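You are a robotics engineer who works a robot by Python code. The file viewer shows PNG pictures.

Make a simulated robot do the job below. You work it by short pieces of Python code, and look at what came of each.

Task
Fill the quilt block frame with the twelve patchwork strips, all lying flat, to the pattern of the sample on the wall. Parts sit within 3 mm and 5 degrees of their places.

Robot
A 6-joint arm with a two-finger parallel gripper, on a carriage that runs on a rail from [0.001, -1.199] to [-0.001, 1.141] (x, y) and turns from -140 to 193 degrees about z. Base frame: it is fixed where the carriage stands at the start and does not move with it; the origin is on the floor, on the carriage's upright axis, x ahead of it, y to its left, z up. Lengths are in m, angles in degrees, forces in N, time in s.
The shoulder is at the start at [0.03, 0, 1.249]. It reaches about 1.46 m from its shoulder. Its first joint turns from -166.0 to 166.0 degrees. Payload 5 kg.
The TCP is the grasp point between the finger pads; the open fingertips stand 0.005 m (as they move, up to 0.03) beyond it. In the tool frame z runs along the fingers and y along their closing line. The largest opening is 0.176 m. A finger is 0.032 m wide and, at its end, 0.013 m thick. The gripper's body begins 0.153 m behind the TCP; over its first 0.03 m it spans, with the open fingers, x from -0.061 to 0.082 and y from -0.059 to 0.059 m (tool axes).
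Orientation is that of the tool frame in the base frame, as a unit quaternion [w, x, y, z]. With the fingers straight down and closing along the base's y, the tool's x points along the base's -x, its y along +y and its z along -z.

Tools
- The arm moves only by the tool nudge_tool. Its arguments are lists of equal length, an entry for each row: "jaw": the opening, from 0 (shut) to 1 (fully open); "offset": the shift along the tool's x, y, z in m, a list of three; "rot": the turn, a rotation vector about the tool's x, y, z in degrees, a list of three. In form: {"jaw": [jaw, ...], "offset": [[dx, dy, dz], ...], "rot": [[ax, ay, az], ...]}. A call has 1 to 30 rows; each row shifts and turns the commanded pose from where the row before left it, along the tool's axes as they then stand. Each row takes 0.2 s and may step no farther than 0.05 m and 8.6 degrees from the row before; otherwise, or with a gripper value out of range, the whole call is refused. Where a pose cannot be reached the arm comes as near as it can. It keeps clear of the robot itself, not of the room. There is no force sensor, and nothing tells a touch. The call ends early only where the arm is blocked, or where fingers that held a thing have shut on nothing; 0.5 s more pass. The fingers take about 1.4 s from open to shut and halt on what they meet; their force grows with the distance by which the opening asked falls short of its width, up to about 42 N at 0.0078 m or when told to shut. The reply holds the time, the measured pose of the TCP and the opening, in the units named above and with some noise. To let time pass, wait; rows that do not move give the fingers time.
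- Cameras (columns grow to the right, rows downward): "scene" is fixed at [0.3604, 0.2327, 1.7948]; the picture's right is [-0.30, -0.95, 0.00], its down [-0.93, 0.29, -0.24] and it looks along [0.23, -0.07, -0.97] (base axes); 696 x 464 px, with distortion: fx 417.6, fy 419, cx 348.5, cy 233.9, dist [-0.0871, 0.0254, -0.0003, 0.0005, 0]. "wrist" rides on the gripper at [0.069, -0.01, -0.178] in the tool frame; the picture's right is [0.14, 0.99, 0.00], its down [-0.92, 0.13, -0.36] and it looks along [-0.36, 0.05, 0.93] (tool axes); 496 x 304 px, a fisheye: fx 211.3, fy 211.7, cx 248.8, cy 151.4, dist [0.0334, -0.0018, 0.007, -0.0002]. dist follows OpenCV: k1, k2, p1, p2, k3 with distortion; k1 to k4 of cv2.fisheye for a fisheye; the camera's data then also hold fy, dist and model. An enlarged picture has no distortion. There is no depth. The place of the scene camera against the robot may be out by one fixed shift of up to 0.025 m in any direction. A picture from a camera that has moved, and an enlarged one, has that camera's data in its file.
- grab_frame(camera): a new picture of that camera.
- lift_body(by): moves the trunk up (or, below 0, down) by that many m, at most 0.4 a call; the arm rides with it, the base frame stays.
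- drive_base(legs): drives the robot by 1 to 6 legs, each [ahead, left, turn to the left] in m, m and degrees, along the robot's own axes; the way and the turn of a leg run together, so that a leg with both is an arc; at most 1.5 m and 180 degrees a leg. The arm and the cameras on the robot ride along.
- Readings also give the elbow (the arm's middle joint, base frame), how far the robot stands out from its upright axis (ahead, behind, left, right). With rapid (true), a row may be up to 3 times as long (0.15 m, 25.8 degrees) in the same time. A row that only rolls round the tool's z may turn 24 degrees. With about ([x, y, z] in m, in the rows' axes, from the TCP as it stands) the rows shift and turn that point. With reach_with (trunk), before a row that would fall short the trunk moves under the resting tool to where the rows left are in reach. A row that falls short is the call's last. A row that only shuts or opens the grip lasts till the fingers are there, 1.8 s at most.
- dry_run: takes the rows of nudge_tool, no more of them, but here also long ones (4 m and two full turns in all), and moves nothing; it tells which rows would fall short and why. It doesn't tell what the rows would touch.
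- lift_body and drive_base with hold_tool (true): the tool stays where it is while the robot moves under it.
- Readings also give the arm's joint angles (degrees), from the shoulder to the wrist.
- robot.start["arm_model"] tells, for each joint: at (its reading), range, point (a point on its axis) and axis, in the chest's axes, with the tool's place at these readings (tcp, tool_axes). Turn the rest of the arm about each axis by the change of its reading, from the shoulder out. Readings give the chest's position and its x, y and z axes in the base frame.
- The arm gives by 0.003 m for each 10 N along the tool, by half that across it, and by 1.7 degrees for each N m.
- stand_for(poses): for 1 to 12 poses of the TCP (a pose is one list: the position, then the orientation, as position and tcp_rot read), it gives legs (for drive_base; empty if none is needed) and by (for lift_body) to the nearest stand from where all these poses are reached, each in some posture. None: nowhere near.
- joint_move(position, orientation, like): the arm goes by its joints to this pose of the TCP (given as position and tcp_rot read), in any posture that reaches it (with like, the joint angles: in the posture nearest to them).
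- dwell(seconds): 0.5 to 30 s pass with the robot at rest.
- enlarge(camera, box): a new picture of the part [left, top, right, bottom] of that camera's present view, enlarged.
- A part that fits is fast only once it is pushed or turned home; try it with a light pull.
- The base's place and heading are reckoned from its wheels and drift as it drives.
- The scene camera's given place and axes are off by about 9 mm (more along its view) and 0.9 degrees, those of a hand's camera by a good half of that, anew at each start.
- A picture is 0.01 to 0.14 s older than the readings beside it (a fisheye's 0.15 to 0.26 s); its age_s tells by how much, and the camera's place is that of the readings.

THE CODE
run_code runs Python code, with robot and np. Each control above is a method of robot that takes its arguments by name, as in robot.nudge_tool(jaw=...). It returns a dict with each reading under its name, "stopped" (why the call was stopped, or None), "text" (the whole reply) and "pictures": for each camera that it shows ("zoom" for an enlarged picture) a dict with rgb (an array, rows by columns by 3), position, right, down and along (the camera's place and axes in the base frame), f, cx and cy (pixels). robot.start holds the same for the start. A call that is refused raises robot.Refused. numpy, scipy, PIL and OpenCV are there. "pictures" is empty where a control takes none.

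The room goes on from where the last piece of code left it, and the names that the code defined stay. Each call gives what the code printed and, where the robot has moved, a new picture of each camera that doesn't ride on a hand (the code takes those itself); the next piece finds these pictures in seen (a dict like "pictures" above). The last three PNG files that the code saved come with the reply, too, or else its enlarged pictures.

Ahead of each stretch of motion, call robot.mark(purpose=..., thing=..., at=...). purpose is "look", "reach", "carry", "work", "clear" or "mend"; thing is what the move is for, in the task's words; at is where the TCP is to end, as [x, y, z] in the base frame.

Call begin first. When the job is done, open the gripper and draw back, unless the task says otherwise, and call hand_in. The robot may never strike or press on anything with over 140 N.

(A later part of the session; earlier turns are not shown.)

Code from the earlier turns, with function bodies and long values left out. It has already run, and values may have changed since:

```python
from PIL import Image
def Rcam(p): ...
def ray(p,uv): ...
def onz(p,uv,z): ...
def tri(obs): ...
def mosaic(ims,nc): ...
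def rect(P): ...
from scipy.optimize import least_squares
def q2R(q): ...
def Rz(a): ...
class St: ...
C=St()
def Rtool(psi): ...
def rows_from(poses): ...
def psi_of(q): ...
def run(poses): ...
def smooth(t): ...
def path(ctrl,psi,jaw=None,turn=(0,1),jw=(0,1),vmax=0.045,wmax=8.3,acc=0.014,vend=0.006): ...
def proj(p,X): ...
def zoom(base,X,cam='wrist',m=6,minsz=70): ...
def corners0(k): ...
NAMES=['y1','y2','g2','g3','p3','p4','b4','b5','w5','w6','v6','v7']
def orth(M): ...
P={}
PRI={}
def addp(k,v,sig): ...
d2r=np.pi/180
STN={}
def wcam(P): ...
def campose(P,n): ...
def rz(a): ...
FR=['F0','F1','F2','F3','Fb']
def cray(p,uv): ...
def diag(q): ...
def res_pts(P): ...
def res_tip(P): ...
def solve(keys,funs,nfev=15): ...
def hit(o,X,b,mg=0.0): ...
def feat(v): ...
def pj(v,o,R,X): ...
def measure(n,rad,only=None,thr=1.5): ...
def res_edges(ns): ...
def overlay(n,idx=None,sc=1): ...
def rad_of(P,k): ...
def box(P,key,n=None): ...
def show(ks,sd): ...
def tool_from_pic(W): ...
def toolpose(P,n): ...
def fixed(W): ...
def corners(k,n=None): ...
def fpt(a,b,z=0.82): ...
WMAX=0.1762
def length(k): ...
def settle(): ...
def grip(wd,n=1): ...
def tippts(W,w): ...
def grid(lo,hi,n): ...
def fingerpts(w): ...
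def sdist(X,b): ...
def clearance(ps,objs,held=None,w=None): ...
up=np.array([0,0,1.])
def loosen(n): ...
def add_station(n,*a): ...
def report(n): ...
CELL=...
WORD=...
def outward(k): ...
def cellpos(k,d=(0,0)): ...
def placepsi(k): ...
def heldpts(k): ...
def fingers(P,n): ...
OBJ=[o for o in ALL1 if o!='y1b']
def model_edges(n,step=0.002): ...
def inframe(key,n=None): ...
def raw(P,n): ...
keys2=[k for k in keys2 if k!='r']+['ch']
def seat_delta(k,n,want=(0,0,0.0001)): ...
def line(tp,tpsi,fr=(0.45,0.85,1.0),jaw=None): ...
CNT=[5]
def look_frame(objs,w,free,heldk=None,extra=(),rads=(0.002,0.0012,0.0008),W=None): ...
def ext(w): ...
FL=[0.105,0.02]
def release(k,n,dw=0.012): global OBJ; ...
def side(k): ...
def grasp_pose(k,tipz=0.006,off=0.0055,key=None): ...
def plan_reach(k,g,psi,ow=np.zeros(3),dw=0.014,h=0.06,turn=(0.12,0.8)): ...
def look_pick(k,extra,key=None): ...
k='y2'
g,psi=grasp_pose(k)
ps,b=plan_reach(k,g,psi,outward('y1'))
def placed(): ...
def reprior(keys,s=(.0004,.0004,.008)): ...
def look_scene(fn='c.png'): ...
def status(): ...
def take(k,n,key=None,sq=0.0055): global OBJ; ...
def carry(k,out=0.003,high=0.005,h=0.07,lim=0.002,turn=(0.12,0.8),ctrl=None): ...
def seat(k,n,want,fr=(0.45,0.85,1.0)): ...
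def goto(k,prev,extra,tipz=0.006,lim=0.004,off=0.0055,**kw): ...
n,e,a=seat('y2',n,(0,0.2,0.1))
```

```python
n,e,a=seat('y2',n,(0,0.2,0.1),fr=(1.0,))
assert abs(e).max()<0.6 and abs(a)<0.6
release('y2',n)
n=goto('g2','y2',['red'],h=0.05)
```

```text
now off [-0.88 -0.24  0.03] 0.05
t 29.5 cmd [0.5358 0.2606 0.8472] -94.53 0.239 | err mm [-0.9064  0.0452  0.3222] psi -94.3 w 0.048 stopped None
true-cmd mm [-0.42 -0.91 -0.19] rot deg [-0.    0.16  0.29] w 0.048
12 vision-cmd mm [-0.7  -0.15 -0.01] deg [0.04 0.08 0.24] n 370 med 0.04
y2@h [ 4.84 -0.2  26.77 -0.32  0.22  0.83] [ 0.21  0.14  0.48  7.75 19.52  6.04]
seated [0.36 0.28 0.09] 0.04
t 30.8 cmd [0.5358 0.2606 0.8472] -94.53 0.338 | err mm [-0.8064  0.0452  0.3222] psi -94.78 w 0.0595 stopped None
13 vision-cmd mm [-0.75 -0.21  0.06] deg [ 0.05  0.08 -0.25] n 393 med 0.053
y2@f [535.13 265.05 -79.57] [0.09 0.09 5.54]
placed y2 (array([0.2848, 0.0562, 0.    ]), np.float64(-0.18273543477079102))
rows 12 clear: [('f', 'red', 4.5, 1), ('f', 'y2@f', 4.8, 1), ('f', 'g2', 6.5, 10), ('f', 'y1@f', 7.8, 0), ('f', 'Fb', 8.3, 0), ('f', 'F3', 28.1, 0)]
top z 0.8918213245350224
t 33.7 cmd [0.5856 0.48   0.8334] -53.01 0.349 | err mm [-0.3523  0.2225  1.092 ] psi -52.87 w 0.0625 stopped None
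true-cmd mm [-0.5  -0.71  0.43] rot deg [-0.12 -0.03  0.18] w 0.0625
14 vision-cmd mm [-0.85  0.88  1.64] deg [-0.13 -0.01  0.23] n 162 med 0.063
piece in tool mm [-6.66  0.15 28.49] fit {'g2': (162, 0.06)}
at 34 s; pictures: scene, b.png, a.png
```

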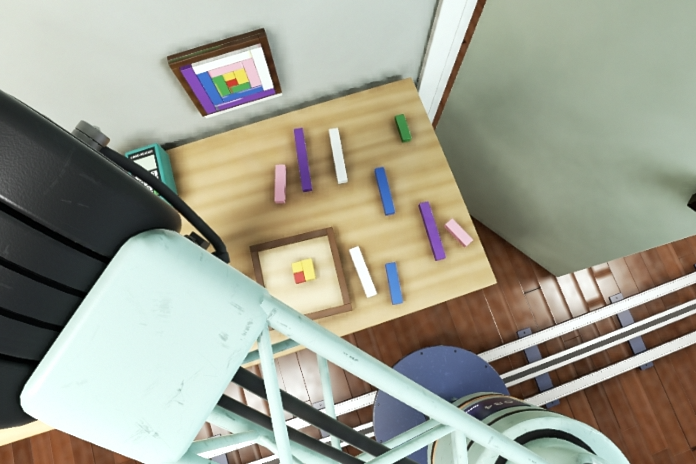

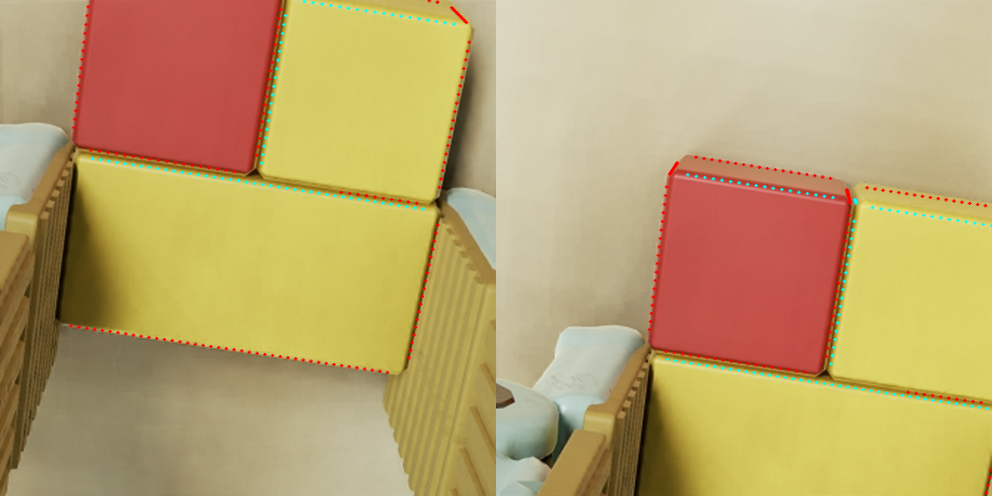

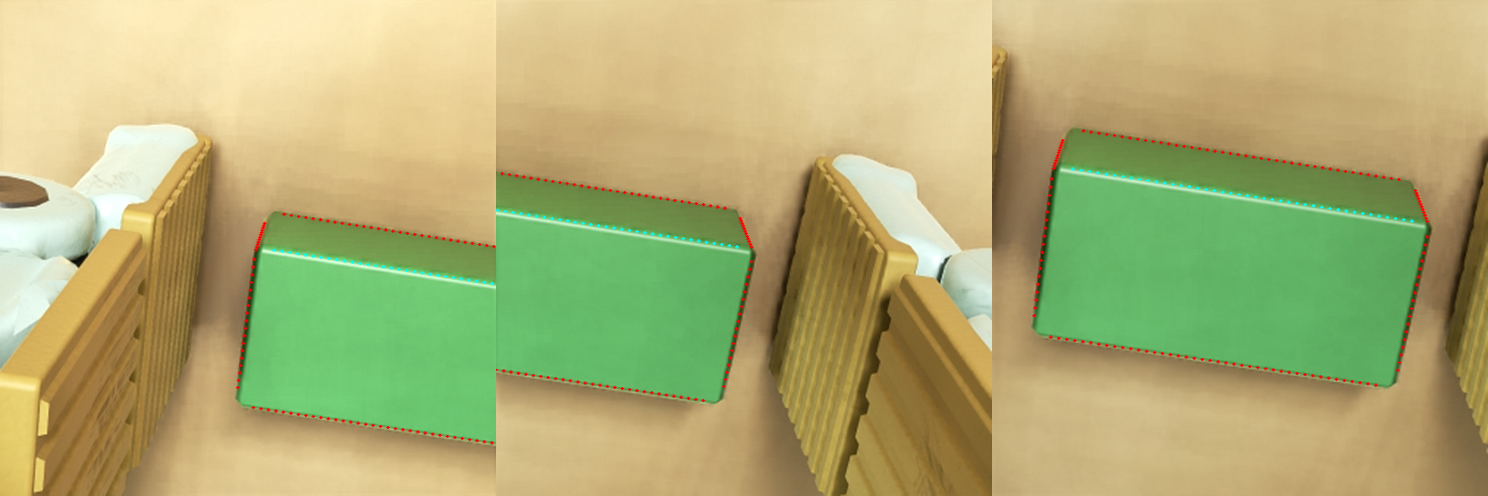

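```python
BIAS=np.array([-0.0005,0.0003,0.0])
def loosen(n):
    s=STN[n];s['p']=s['cmd']+BIAS;P['s'+n]=np.zeros(6);PRI['s'+n]=(np.zeros(6),np.array([.0005,.0005,.0003]+[.06*d2r]*3))
for k in NAMES: addp('d'+k,[0,0],[.0002,.0002])
_box2=box
def box(P,key,n=None):
    c,R,h=_box2(P,key,n)
    if key[:2] in CELL: d=P['d'+key[:2]];return c,R,h+np.array([d[0],d[1] if key[1]!='1' else d[0],0])/2
    return c,R,h
def length(k): return int(k[1])*P['dim'][0]-P['dim'][1]+P['d'+k][0]
nsA=['S0','0','1','2','3','5','8','10','14']
for m in nsA[1:]:
    p,R=toolpose(P,m);d=P['s'+m].copy();loosen(m);P['s'+m]=np.r_[p-STN[m]['p'],d[3:]]
PRI['sc']=(np.zeros(6),np.array([.015]*3+[d2r]*3))
keysA=keys2+['s8','s10','s14','y2@h']+['d'+k for k in NAMES]
sd=solve(keysA,[res_edges(nsA),res_tip],10);show(['wc','dim','ch','rd','fd','fr','red','zt']+['d'+k for k in NAMES],sd)
for m in nsA[1:]: report(m)
p,R=toolpose(P,n);print(R.T@(box(P,'g2')[0]-p))
look_scene()
take('g2',n);n=carry('g2',h=0.055)
```

```text
wc [ -5.79  -2.51   6.82  -4.74   2.1  -15.29] [0.19 0.14 0.46 0.59 0.54 0.71]
dim [24.01  0.5  18.03] [0.03 0.08 0.09]
ch [1.07 0.44] [0.05 0.18]
rd [-0.22  0.17] [0.07 0.21]
fd [ 84.24 100.16  13.74  10.07] [0.09 0.09 0.19 0.25]
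fr [524.63 290.02 -77.22] [0.12 0.1  0.79]
red [524.51 290.08 -75.88] [0.12 0.1  3.98]
zt [797.6] [0.5]
dy1 [-0.01 -0.  ] [0.07 0.2 ]
dy2 [0.11 0.08] [0.07 0.08]
dg2 [-0.16 -0.18] [0.09 0.09]
dg3 [0.01 0.03] [0.1  0.09]
dp3 [-0.01  0.07] [0.09 0.11]
dp4 [0.04 0.11] [0.11 0.1 ]
db4 [-0.07  0.03] [0.11 0.11]
db5 [-0.09  0.02] [0.11 0.09]
dw5 [0.11 0.08] [0.11 0.11]
dw6 [0.08 0.11] [0.16 0.11]
dv6 [-0.08 -0.03] [0.13 0.1 ]
dv7 [ 0.01 -0.25] [0.14 0.09]
0 vision-cmd mm [-0.03  0.01  0.17] deg [-0.04 -0.04  0.07] n 1559 med 0.051
1 vision-cmd mm [-0.37  0.16 -0.42] deg [ 0.05  0.02 -0.03] n 1126 med 0.042
2 vision-cmd mm [-0.79  0.88 -0.53] deg [-0.28 -0.19  0.12] n 855 med 0.049
3 vision-cmd mm [-0.96  0.48  0.09] deg [0.   0.19 0.08] n 536 med 0.053
5 vision-cmd mm [-0.17  0.69  0.34] deg [ 0.04 -0.    0.26] n 658 med 0.043
8 vision-cmd mm [-0.8   0.42 -0.01] deg [-0.06  0.06  0.09] n 381 med 0.047
10 vision-cmd mm [-0.25  0.2  -0.03] deg [-0.01  0.11  0.13] n 418 med 0.037
14 vision-cmd mm [-0.48  0.54  0.4 ] deg [-0.12 -0.03  0.19] n 162 med 0.054
[-0.0062  0.0001  0.0272]
scene: frame resid [0.02, 1.04, -0.03, 0.02]
y1 -0.45 0.09 0.45deg; y2 0.28 0.17 0.01deg
t 35.4 cmd [0.5856 0.48   0.8334] -53.01 0.238 | err mm [-0.2523  0.1225  1.092 ] psi -52.98 w 0.0473 stopped None
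rows 13 clear: [('h', 'red', 3.6, 12), ('h', 'y2@f', 3.8, 12), ('h', 'Fb', 5.0, 12), ('f', 'red', 5.4, 12), ('f', 'y2@f', 5.7, 12), ('f', 'Fb', 11.4, 12)]
top z 0.8982640872679037
t 38.5 cmd [0.4906 0.2807 0.8526] -4.42 0.238 | err mm [-1.1168 -1.3155 -0.0609] psi -4.47 w 0.0473 stopped None
true-cmd mm [-1.57  0.72  0.95] rot deg [ 0.05 -0.09  0.03] w 0.0473
16 vision-cmd mm [-1.2   0.36 -0.14] deg [ 0.08 -0.07  0.  ] n 506 med 0.067
g2@h [-6.24  0.01 26.82 -4.44 15.82 -1.02] [ 0.13  0.06  0.29  6.64 15.41  4.85]
held (array([-4.1362,  0.4119,  5.2453]), np.float64(0.05708145247379548))
at 39 s; pictures: scene, c.png, a.png
```

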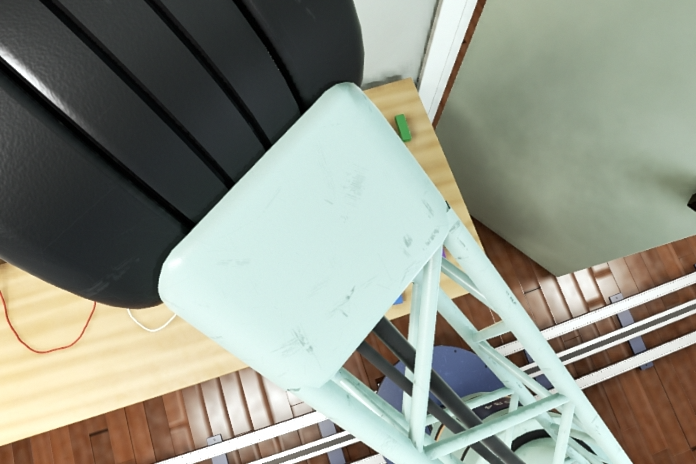

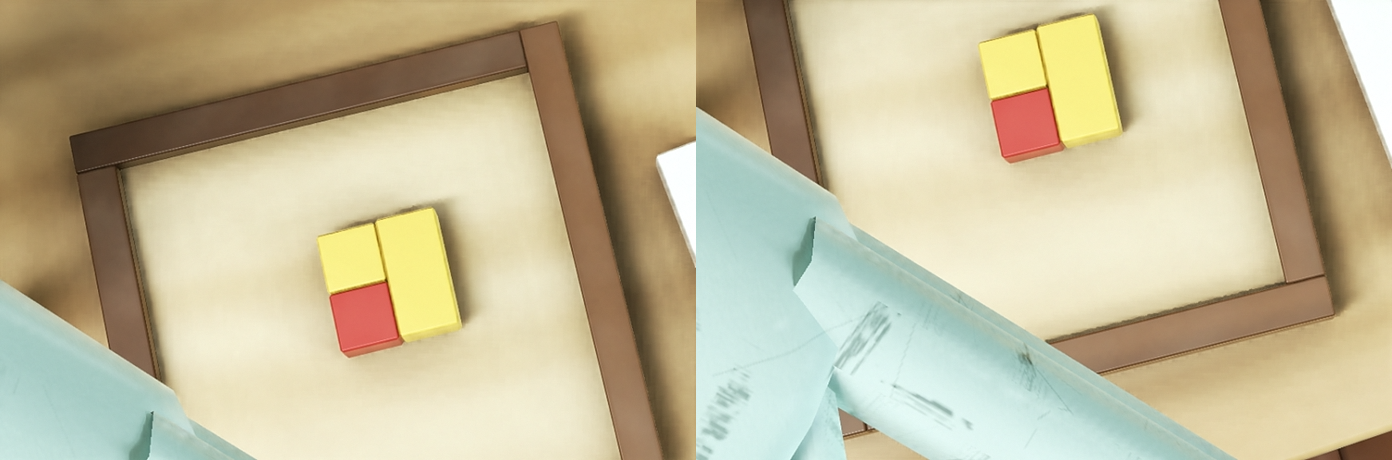

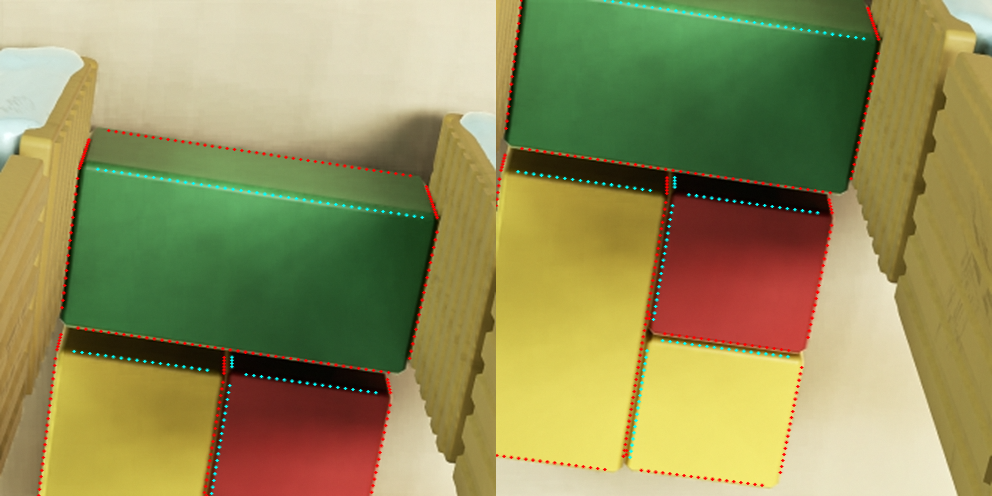

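```python
def put(k,n,want,tol=0.55):
    n,e,a=seat(k,n,want)
    if abs(e[:2]).max()>tol or abs(e[2])>0.8 or abs(a)>0.6:
        assert abs(e).max()<1.6
        n,e,a=seat(k,n,want,fr=(1.0,))
    assert abs(e[:2]).max()<tol+0.15 and abs(e[2])<0.8 and abs(a)<0.6
    return release(k,n)
put('g2',n,(0.3,0,0.1))
n=goto('g3','g2',['b5','w6','v7'],h=0.05)
look_scene()
```

```text
now off [-4.14  0.41  5.25] 0.06
t 39.8 cmd [0.495  0.28   0.8474] -4.48 0.238 | err mm [-1.008   0.4374  0.3844] psi -4.47 w 0.0473 stopped None
true-cmd mm [-1.21  1.19  1.57] rot deg [ 0.15 -0.14  0.17] w 0.0473
17 vision-cmd mm [-1.2  0.5  0.1] deg [ 0.08 -0.11  0.2 ] n 496 med 0.083
g2@h [-6.25 -0.01 27.02 -3.93 13.32 -2.39] [ 0.12  0.06  0.29  6.71 14.23  4.55]
seated [0.31 0.14 0.16] 0.28
t 40.8 cmd [0.495  0.28   0.8474] -4.48 0.337 | err mm [-0.808   0.2374  0.3844] psi -4.47 w 0.0597 stopped None
18 vision-cmd mm [-1.01  0.48  0.15] deg [ 0.07 -0.12  0.23] n 488 med 0.087
g2@f [ 500.12  280.15 1501.76] [0.09 0.08 4.83]
placed g2 (array([0.3321, 0.2664, 0.    ]), np.float64(0.4685010766152544))
rows 20 clear: [('f', 'g2@f', 3.8, 1), ('f', 'red', 3.9, 1), ('f', 'g3', 6.2, 18), ('f', 'y2@f', 6.6, 0), ('f', 'Fb', 8.5, 0), ('f', 'y1@f', 19.0, 2)]
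top z 0.8914421956103075
t 45.3 cmd [ 0.8126 -0.0637  0.8323] -93.79 0.485 | err mm [-0.6144 -1.6489  0.3934] psi -93.81 w 0.0854 stopped None
true-cmd mm [0.69 0.51 0.2 ] rot deg [-0.17  0.   -0.01] w 0.0854
19 vision-cmd mm [-0.25 -0.42  0.19] deg [-0.2  -0.01 -0.01] n 374 med 0.058
piece in tool mm [-4.97  0.21 25.91] fit {'b5': (144, 0.07), 'g3': (188, 0.05), 'v6': (37, 0.02), 'w6': (5, 0.14)}
scene: frame resid [0.01, 1.02, -0.01, 0.05]
y1 -0.44 0.14 0.37deg; y2 0.29 0.09 0.31deg; g2 0.10 -0.04 0.19deg
at 46 s; pictures: scene, b.png, a.png, c.png
```

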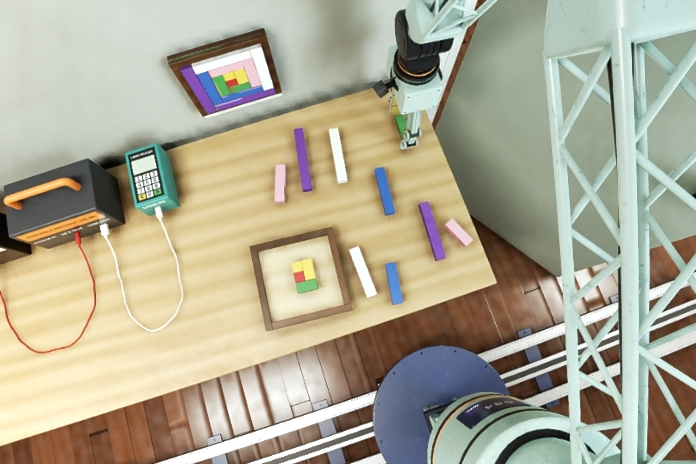

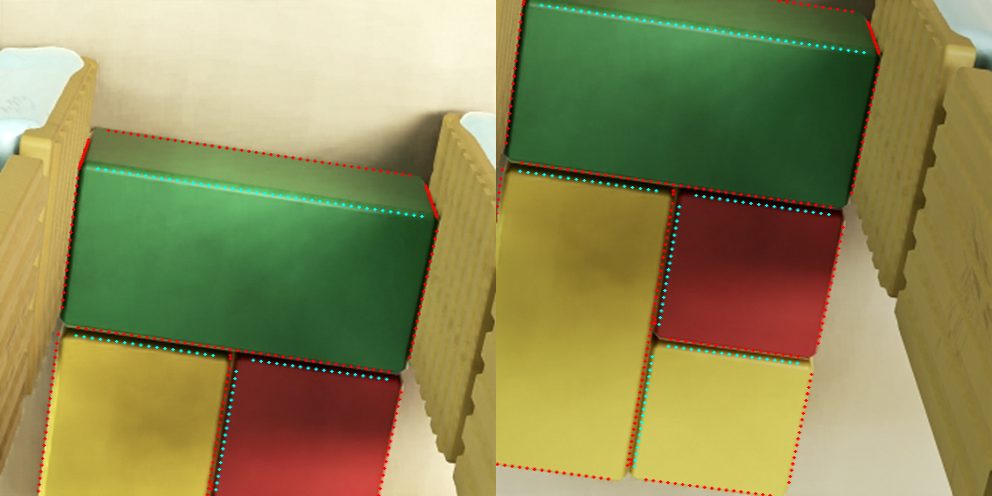

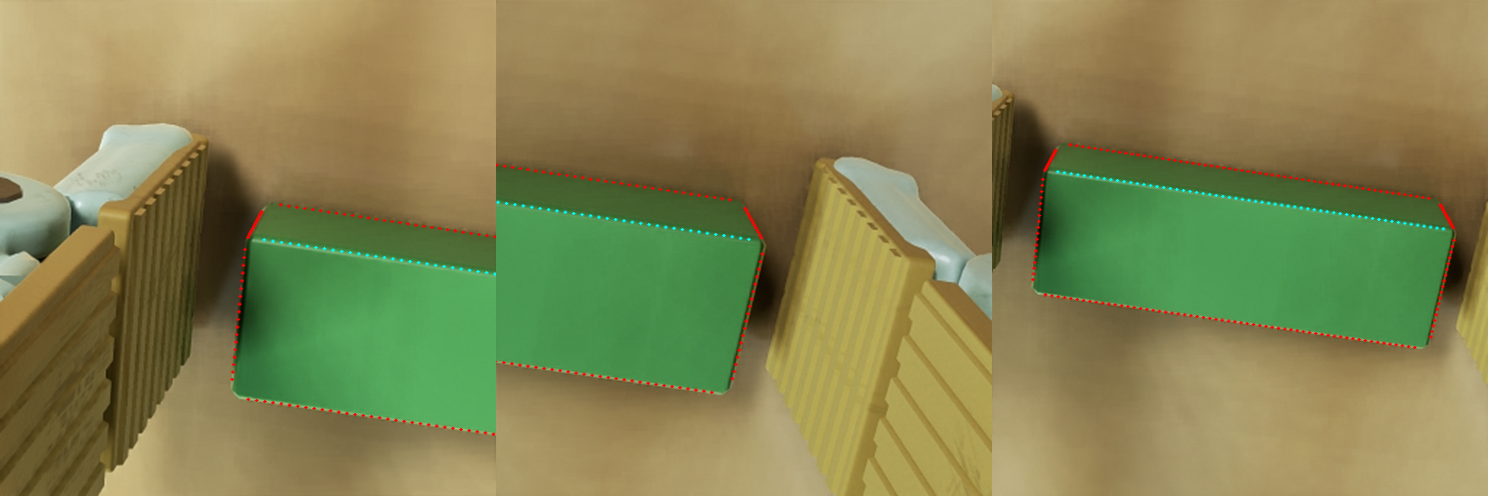

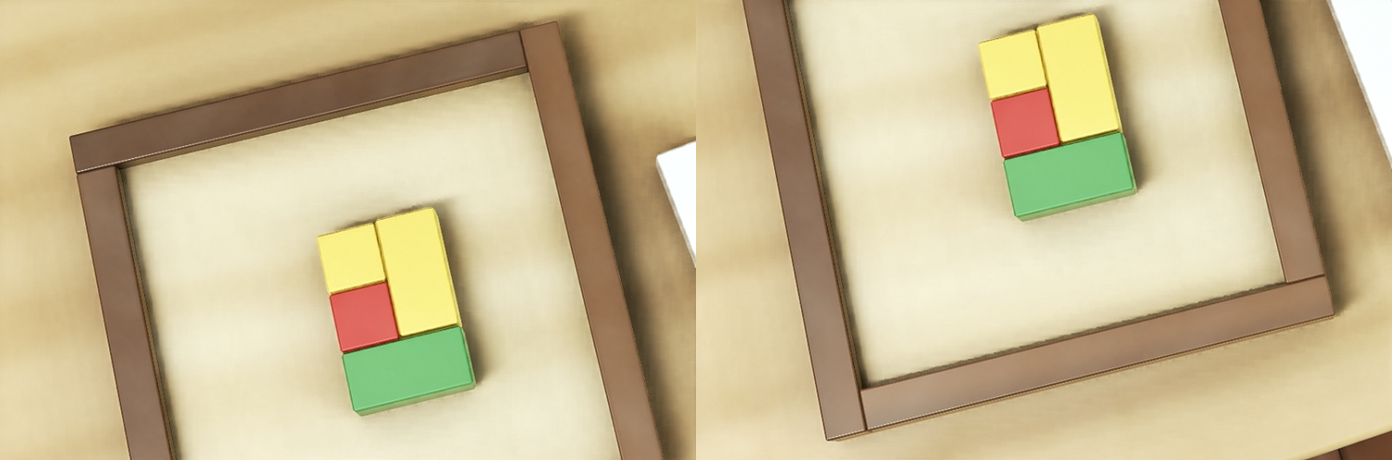

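```python
def tipfit(n,clicks):
    o,R=wcam(P)
    def f(x):
        out=[]
        for vi,sx,sy,uv in clicks:
            d=cray(STN[n]['views'][vi],uv)[0];X=R.T@(np.array([sx*P['pw'][0],sy*x[0]/2+x[2],x[1]])-o);out+=list(X[:2]-d[:2]/d[2]*X[2])
        return np.array(out+[x[0]-STN[n]['w']])*1000
    s=least_squares(f,[STN[n]['w'],0.02,0]);print('w,e,y0',s.x*1000,'read',STN[n]['w'],'model e',ext(STN[n]['w'])*1000,s.fun.round(2))
tipfit('19',[(0,1,-1,(210,139)),(1,1,1,(321,158)),(1,-1,1,(269,370))])
take('g3',n);n=carry('g3',h=0.065)
put('g3',n,(0,-0.3,0.1))
n=goto('p3','g3',['v6','b5','b4'],h=0.05)
look_scene()
```

```text
w,e,y0 [85.4127 27.5289  0.0251] read 0.0854 model e 27.416876659406665 [-0.01  0.12 -0.04  0.27  0.02 -0.23  0.01]
t 46.9 cmd [ 0.8126 -0.0637  0.8323] -93.79 0.375 | err mm [-0.7144 -1.6489  0.3934] psi -93.81 w 0.0718 stopped None
rows 17 clear: [('h', 'y1@f', 3.3, 16), ('h', 'red', 3.5, 16), ('h', 'g2@f', 3.6, 16), ('f', 'y1@f', 4.1, 16), ('f', 'g2@f', 4.4, 16), ('h', 'Fb', 5.0, 16)]
top z 0.9059395687329358
t 50.7 cmd [0.5272 0.3219 0.8513] -94.42 0.375 | err mm [-1.2953  0.1018  0.1403] psi -94.37 w 0.0718 stopped None
true-cmd mm [-1.06 -1.22  1.12] rot deg [ 0.08  0.26 -0.01] w 0.0718
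21 vision-cmd mm [-0.6   0.4   0.07] deg [ 0.05  0.27 -0.01] n 784 med 0.056
g3@h [-5.21 -0.04 26.23  0.25 11.03  0.2 ] [ 0.1   0.06  0.25  6.52 11.59  3.32]
held (array([-0.6945,  3.1255,  4.74  ]), np.float64(-0.016596431699355207))
now off [-0.69  3.13  4.74] -0.02
t 52.0 cmd [0.5276 0.3184 0.8466] -94.41 0.375 | err mm [-0.2235  1.1707  0.2802] psi -94.37 w 0.0718 stopped None
true-cmd mm [ 1.01 -0.07  0.07] rot deg [-0.06 -0.18  0.08] w 0.0718
22 vision-cmd mm [ 0.18  0.69 -0.12] deg [-0.08 -0.15  0.04] n 762 med 0.05
g3@h [-5.2  -0.02 26.27  0.66  9.07  0.57] [ 0.09  0.05  0.23  6.39 11.31  3.24]
seated [ 0.98  0.02 -0.12] 0.02
now off [ 0.98  0.02 -0.12] 0.02
t 52.8 cmd [0.5266 0.3182 0.8468] -94.43 0.375 | err mm [ 0.1741  0.3133 -0.0372] psi -94.21 w 0.0718 stopped None
true-cmd mm [ 0.94 -0.05 -1.05] rot deg [-0.07 -0.11  0.15] w 0.0718
23 vision-cmd mm [ 0.03  0.42 -0.3 ] deg [-0.09 -0.07  0.08] n 746 med 0.059
g3@h [-5.13 -0.04 26.36  3.25 -5.8  -0.29] [ 0.09  0.05  0.23  6.34 11.2   3.15]
seated [-0.18 -0.52 -0.16] 0.09
t 54.1 cmd [0.5266 0.3182 0.8468] -94.43 0.474 | err mm [ 0.0741  0.3133 -0.1372] psi -94.46 w 0.0836 stopped None
24 vision-cmd mm [ 0.01  0.35 -0.28] deg [-0.06 -0.09  0.06] n 759 med 0.067
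g3@f [526.03 313.6  -74.52] [0.07 0.07 2.79]
placed g3 (array([-0.4242, -0.3895,  0.    ]), np.float64(0.15450591514898804))
rows 16 clear: [('f', 'g3@f', 5.7, 1), ('f', 'g2@f', 6.2, 1), ('f', 'y1@f', 6.4, 0), ('f', 'p3', 6.6, 14), ('f', 'Fb', 9.7, 0), ('f', 'v6', 12.8, 14)]
top z 0.8910920095985424
t 57.8 cmd [ 0.5126 -0.106   0.8323] -66.58 0.485 | err mm [0.0801 1.3201 1.0916] psi -66.74 w 0.0863 stopped None
true-cmd mm [ 0.65 -0.68  1.05] rot deg [-0.07  0.03 -0.04] w 0.0863
25 vision-cmd mm [-0.29  0.16  0.37] deg [-0.09  0.05 -0.06] n 565 med 0.054
piece in tool mm [ 5.27  0.23 26.06] fit {'b5': (144, 0.02), 'p3': (253, 0.05), 'v6': (168, 0.15)}
scene: frame resid [0.01, 0.98, -0.04, 0.05]
y1 -0.39 0.14 0.34deg; y2 0.29 0.06 0.42deg; g2 -0.07 -0.26 0.05deg; g3 -0.46 -0.39 0.11deg
at 58 s; pictures: scene, b.png, a.png, c.png
```

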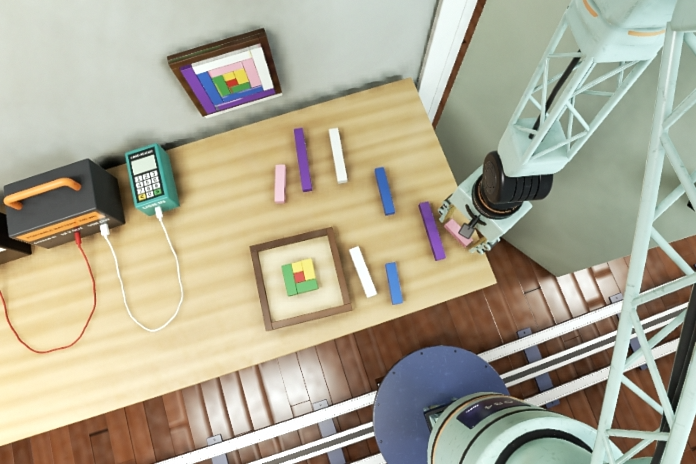

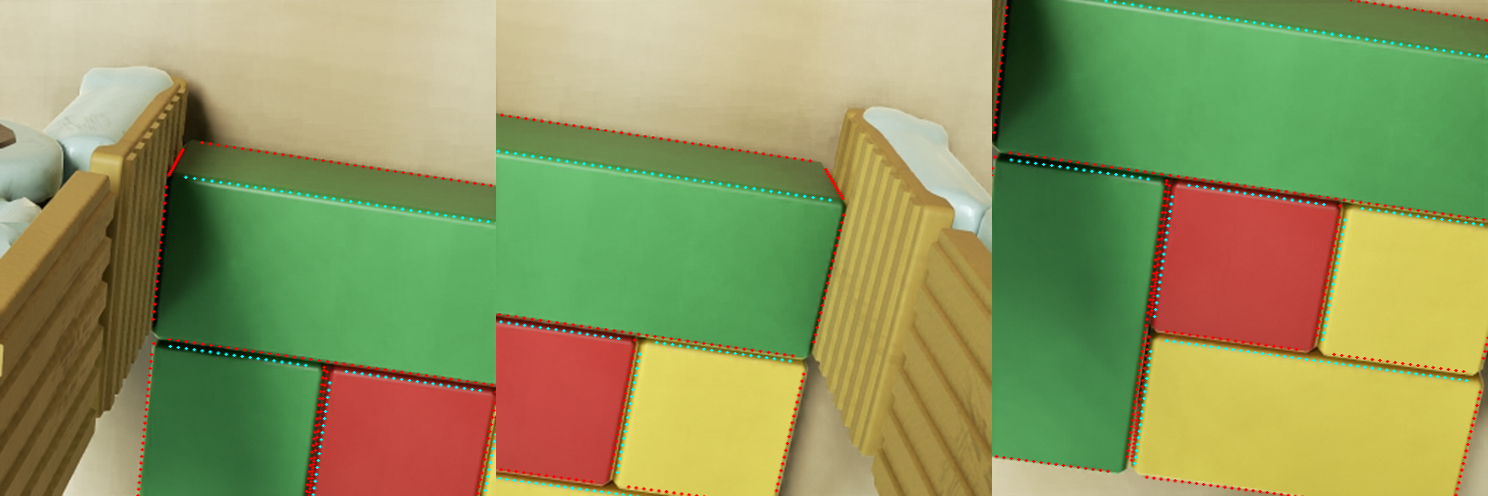

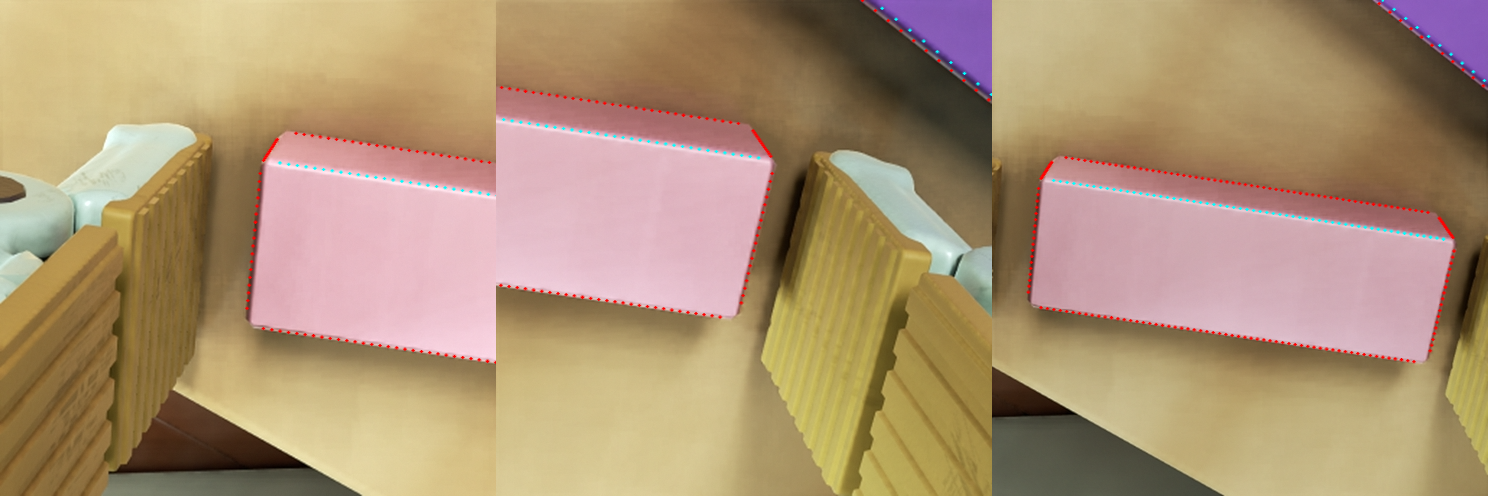

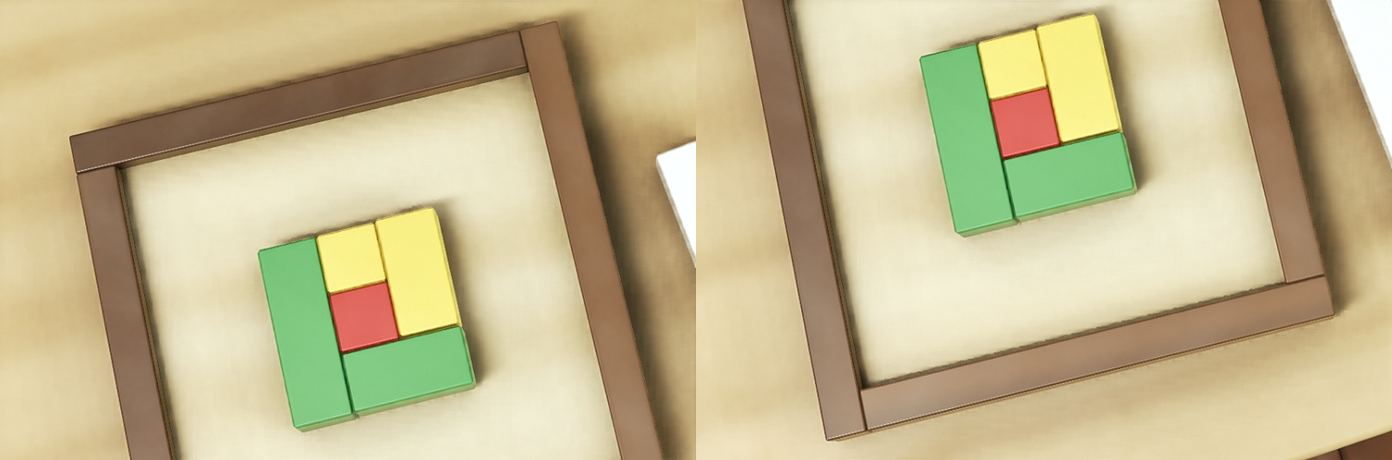

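```python
def put(k,n,want,tol=0.6):
    n,e,a=seat(k,n,want,fr=(0.6,1.0))
    if abs(e[:2]).max()>tol or abs(e[2])>0.8 or abs(a)>0.6:
        assert abs(e).max()<1.6
        n,e,a=seat(k,n,want,fr=(1.0,))
    assert abs(e[:2]).max()<tol+0.15 and abs(e[2])<0.8 and abs(a)<0.6
    return release(k,n)
take('p3',n);n=carry('p3',out=0.0018,high=0.002,h=0.06,lim=0.0012)
put('p3',n,(-0.3,-0.1,0.1))
n=goto('p4','p3',['v7','w6','b5'],h=0.05)
look_scene()
```

```text
t 59.1 cmd [ 0.5126 -0.106   0.8323] -66.58 0.375 | err mm [-0.1199  1.0201  1.0916] psi -66.74 w 0.0717 stopped None
rows 16 clear: [('h', 'y2@f', 1.8, 15), ('h', 'Fb', 2.0, 15), ('h', 'y1@f', 2.6, 15), ('h', 'g3@f', 2.7, 15), ('f', 'y2@f', 2.9, 15), ('f', 'g3@f', 3.8, 15)]
top z 0.9012252146911146
t 62.7 cmd [0.5796 0.2859 0.8484] -4.42 0.375 | err mm [-0.0545  0.827   0.9873] psi -4.59 w 0.0717 stopped None
true-cmd mm [0.07 0.61 0.54] rot deg [-0.11 -0.05 -0.02] w 0.0717
27 vision-cmd mm [-0.88 -0.01 -0.12] deg [-0.07 -0.12 -0.09] n 573 med 0.079
p3@h [ 5.31 -0.03 26.4  -0.46 -0.32  3.73] [ 0.11  0.05  0.22  7.31 17.18  3.99]
held (array([ 0.9364, -0.0266,  1.5305]), np.float64(-0.30033257488409504))
now off [ 0.94 -0.03  1.53] -0.3
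t 63.8 cmd [0.5783 0.2859 0.847 ] -4.12 0.375 | err mm [-1.2161  0.1049  0.0178] psi -4.13 w 0.0717 stopped None
true-cmd mm [-1.29  0.52  0.95] rot deg [-0.09 -0.04  0.23] w 0.0717
28 vision-cmd mm [-0.44  0.22  0.17] deg [-0.08 -0.01  0.12] n 557 med 0.088
p3@h [ 5.38 -0.03 26.34  0.35 -0.26  1.42] [ 0.15  0.06  0.26  7.5  18.62  4.59]
seated [-0.    0.1   0.45] 0.34
t 65.1 cmd [0.5783 0.2859 0.847 ] -4.12 0.474 | err mm [-1.2161  0.0049  0.2178] psi -4.24 w 0.0837 stopped None
29 vision-cmd mm [-0.49  0.23  0.27] deg [-0.1  -0.05  0.11] n 558 med 0.093
p3@f [ 572.45  286.7  1503.94] [0.08 0.09 4.33]
placed p3 (array([-0.0805,  0.3719,  0.    ]), np.float64(0.5934083997728976))
rows 19 clear: [('f', 'p3@f', 5.6, 0), ('f', 'y2@f', 6.6, 0), ('f', 'g3@f', 6.7, 0), ('f', 'p4', 6.8, 17), ('f', 'Fb', 10.0, 0), ('f', 'F3', 13.9, 0)]
top z 0.8900753347339228
t 69.4 cmd [0.763  0.2659 0.8298] -106.88 0.622 | err mm [-0.7404  1.1964 -0.1541] psi -106.99 w 0.1093 stopped None
true-cmd mm [ 0.66 -0.67  0.94] rot deg [-0.24  0.   -0.02] w 0.1093
30 vision-cmd mm [-0.15  0.42  0.56] deg [-0.27  0.    0.04] n 750 med 0.039
piece in tool mm [ 5.25  0.23 23.68] fit {'p4': (304, 0.03), 'v7': (182, 0.06), 'w6': (264, 0.05)}
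scene: frame resid [0.01, 0.4, 0.01, 0.06]
y1 -0.57 0.14 0.32deg; y2 0.16 -0.01 0.58deg; g2 -0.09 -0.27 -0.03deg; g3 -0.57 -0.41 0.17deg; p3 -0.27 0.11 0.54deg
at 70 s; pictures: scene, b.png, a.png, c.png
```

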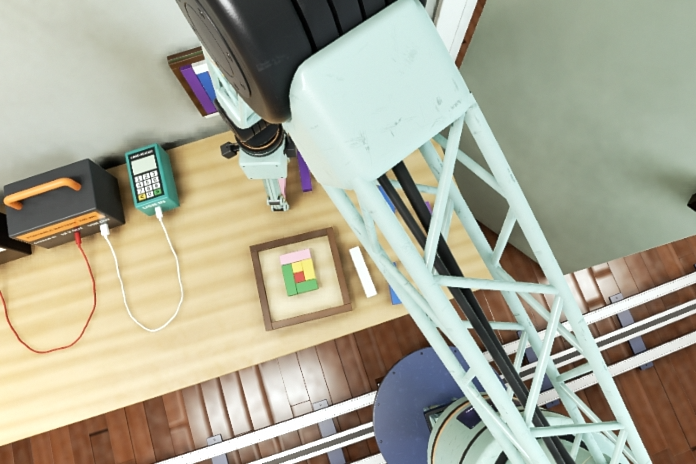

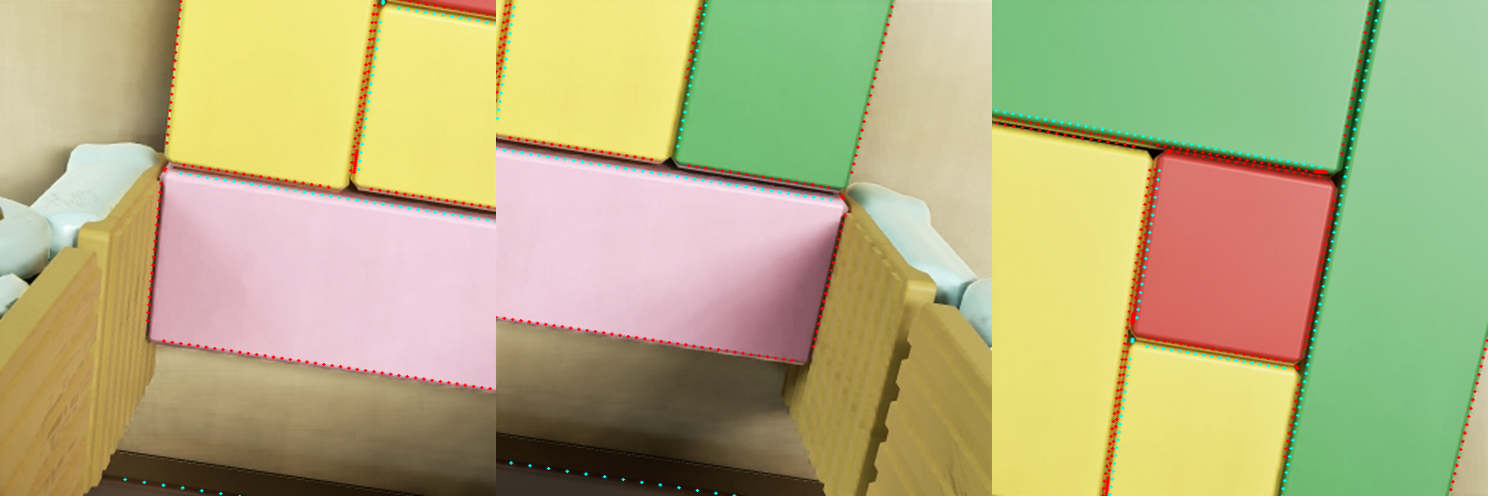

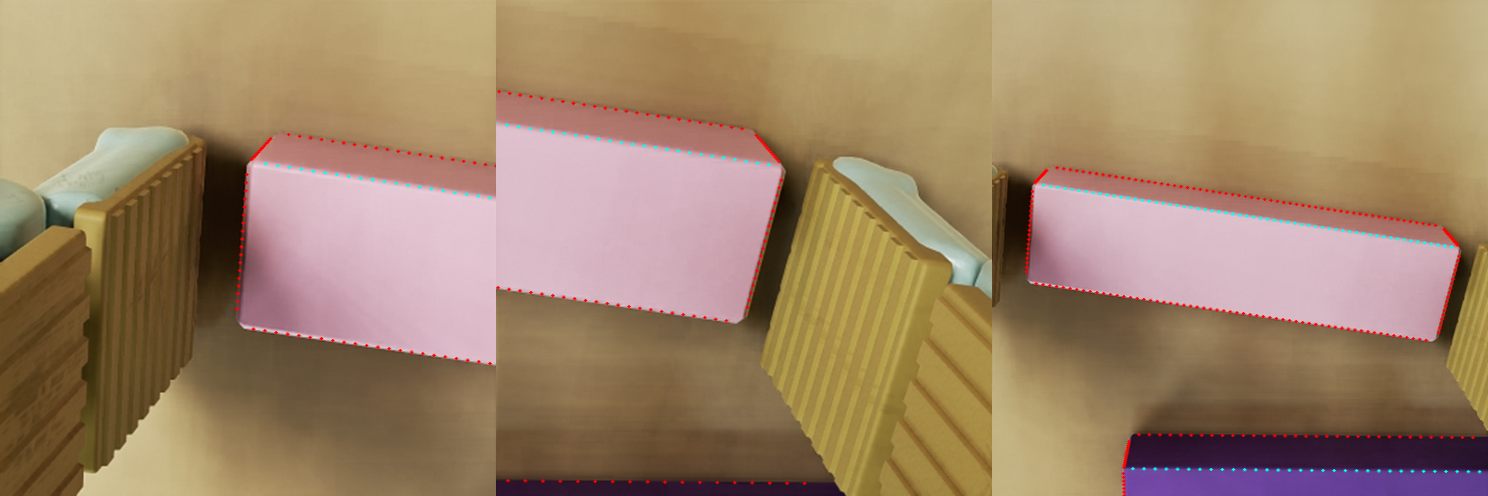

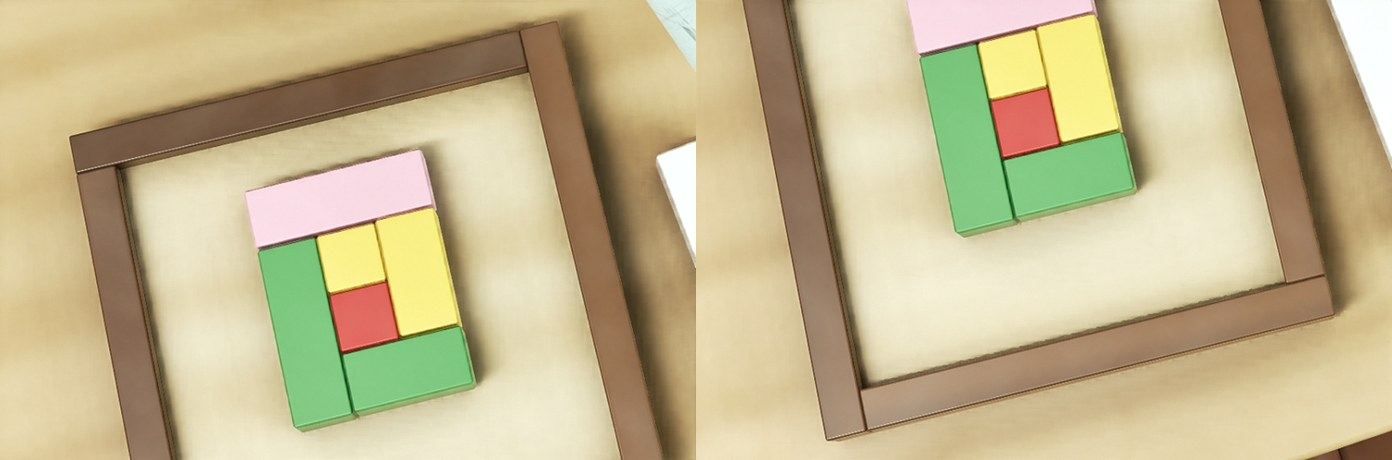

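```python
tipfit('30',[(0,1,-1,(206,141)),(1,1,1,(320,161)),(1,-1,1,(264,367))])
def seat_delta(k,n,want=(0,0,0.0001)):
    d,a=inframe(k+'@h',n);print('now off',d.round(2),round(a,2))
    return C.p+rz(P['fr'][2])@(np.array(want)-d/1000),C.psi-0.6*a
take('p4',n);n=carry('p4',out=0.002,high=0.002,h=0.055,lim=0.0012)
put('p4',n,(-0.1,0.45,0.1))
n=goto('b4','p4',['w5','b5','v6'],h=0.05)
look_scene()
```

```text
w,e,y0 [109.3304  23.8553  -0.0193] read 0.1093 model e 24.01799786113518 [-0.02  0.34 -0.01 -0.05  0.   -0.14  0.03]
t 70.4 cmd [0.763  0.2659 0.8298] -106.88 0.511 | err mm [-0.6404  1.1964 -0.2541] psi -106.99 w 0.0956 stopped None
rows 12 clear: [('h', 'Fb', 2.0, 11), ('h', 'y2@f', 2.2, 11), ('h', 'g2@f', 2.2, 11), ('h', 'p3@f', 2.5, 11), ('f', 'g2@f', 3.3, 11), ('f', 'p3@f', 3.7, 11)]
top z 0.8942685958248402
t 73.3 cmd [0.5324 0.234  0.846 ] -94.42 0.511 | err mm [0.4673 0.6057 0.2688] psi -94.46 w 0.0956 stopped None
true-cmd mm [-0.11 -0.25 -0.26] rot deg [-0.06  0.06  0.13] w 0.0956
32 vision-cmd mm [-0.23  0.32 -0.16] deg [-0.09  0.03  0.11] n 560 med 0.053
p4@h [ 5.13 -0.05 24.    2.49  5.51  1.32] [ 0.09  0.06  0.18  6.87 14.62  2.75]
held (array([-0.2149, -1.8527,  1.5037]), np.float64(0.02976666783867188))
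now off [-0.21 -1.85  1.5 ] 0.03
t 74.4 cmd [0.5327 0.2363 0.8446] -94.44 0.511 | err mm [ 0.9751 -0.1814 -0.8275] psi -94.46 w 0.0956 stopped None
true-cmd mm [-0.3   0.79  1.14] rot deg [-0.06  0.07  0.17] w 0.0956
33 vision-cmd mm [-0.93  0.13  0.05] deg [-0.05  0.    0.1 ] n 569 med 0.09
p4@h [ 5.   -0.03 24.21  1.2  -0.96 -0.05] [ 0.11  0.06  0.2   7.34 17.42  3.19]
seated [-0.76  0.1   0.11] 0.09
now off [-0.76  0.1   0.11] 0.09
t 75.4 cmd [0.5334 0.2366 0.8446] -94.5 0.511 | err mm [ 1.5891 -0.1817  0.5829] psi -94.37 w 0.0956 stopped None
true-cmd mm [-0.03  0.19 -0.36] rot deg [-0.06  0.12  0.31] w 0.0956
34 vision-cmd mm [-0.41  0.12 -0.  ] deg [-0.03  0.02  0.17] n 557 med 0.089
p4@h [ 5.   -0.04 24.22  1.08 -1.55 -0.08] [ 0.11  0.06  0.2   7.34 17.41  3.19]
seated [0.41 0.48 0.04] 0.1
t 76.4 cmd [0.5334 0.2366 0.8446] -94.5 0.61 | err mm [1.6891 0.0183 0.5829] psi -94.3 w 0.1079 stopped None
35 vision-cmd mm [-0.38  0.13 -0.01] deg [-0.05  0.01  0.21] n 569 med 0.108
p4@f [533.03 241.69 -75.8 ] [0.08 0.07 2.03]
placed p4 (array([0.103 , 0.4749, 0.    ]), np.float64(0.08096422545568771))
rows 10 clear: [('f', 'F3', 4.6, 0), ('f', 'g2@f', 5.2, 0), ('f', 'p4@f', 5.2, 0), ('f', 'p3@f', 6.9, 0), ('f', 'b4', 7.0, 8), ('f', 'Fb', 10.9, 0)]
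top z 0.8886435495226878
t 78.4 cmd [0.4464 0.0926 0.8298] -98.91 0.621 | err mm [ 9.233  12.9024 42.4296] psi -98.6 w 0.1105 stopped None
true-cmd mm [ 9.37 13.7  42.64] rot deg [-0.25  0.26  0.22] w 0.1105
36 vision-cmd mm [-1.38  1.1  -0.02] deg [-0.24  0.28  0.26] n 152 med 0.107
piece in tool mm [-6.27  1.6  23.16] fit {'b4': (118, 0.09), 'b5': (34, 0.34)}
scene: frame resid [0.01, 0.98, -0.02, 0.05]
y1 -0.58 0.20 0.29deg; y2 0.21 0.00 0.70deg; g2 -0.05 0.13 -0.07deg; g3 -0.56 -0.09 -0.03deg; p3 -0.20 0.59 0.48deg; p4 0.33 0.66 0.11deg
at 79 s; pictures: scene, b.png, a.png, c.png
```

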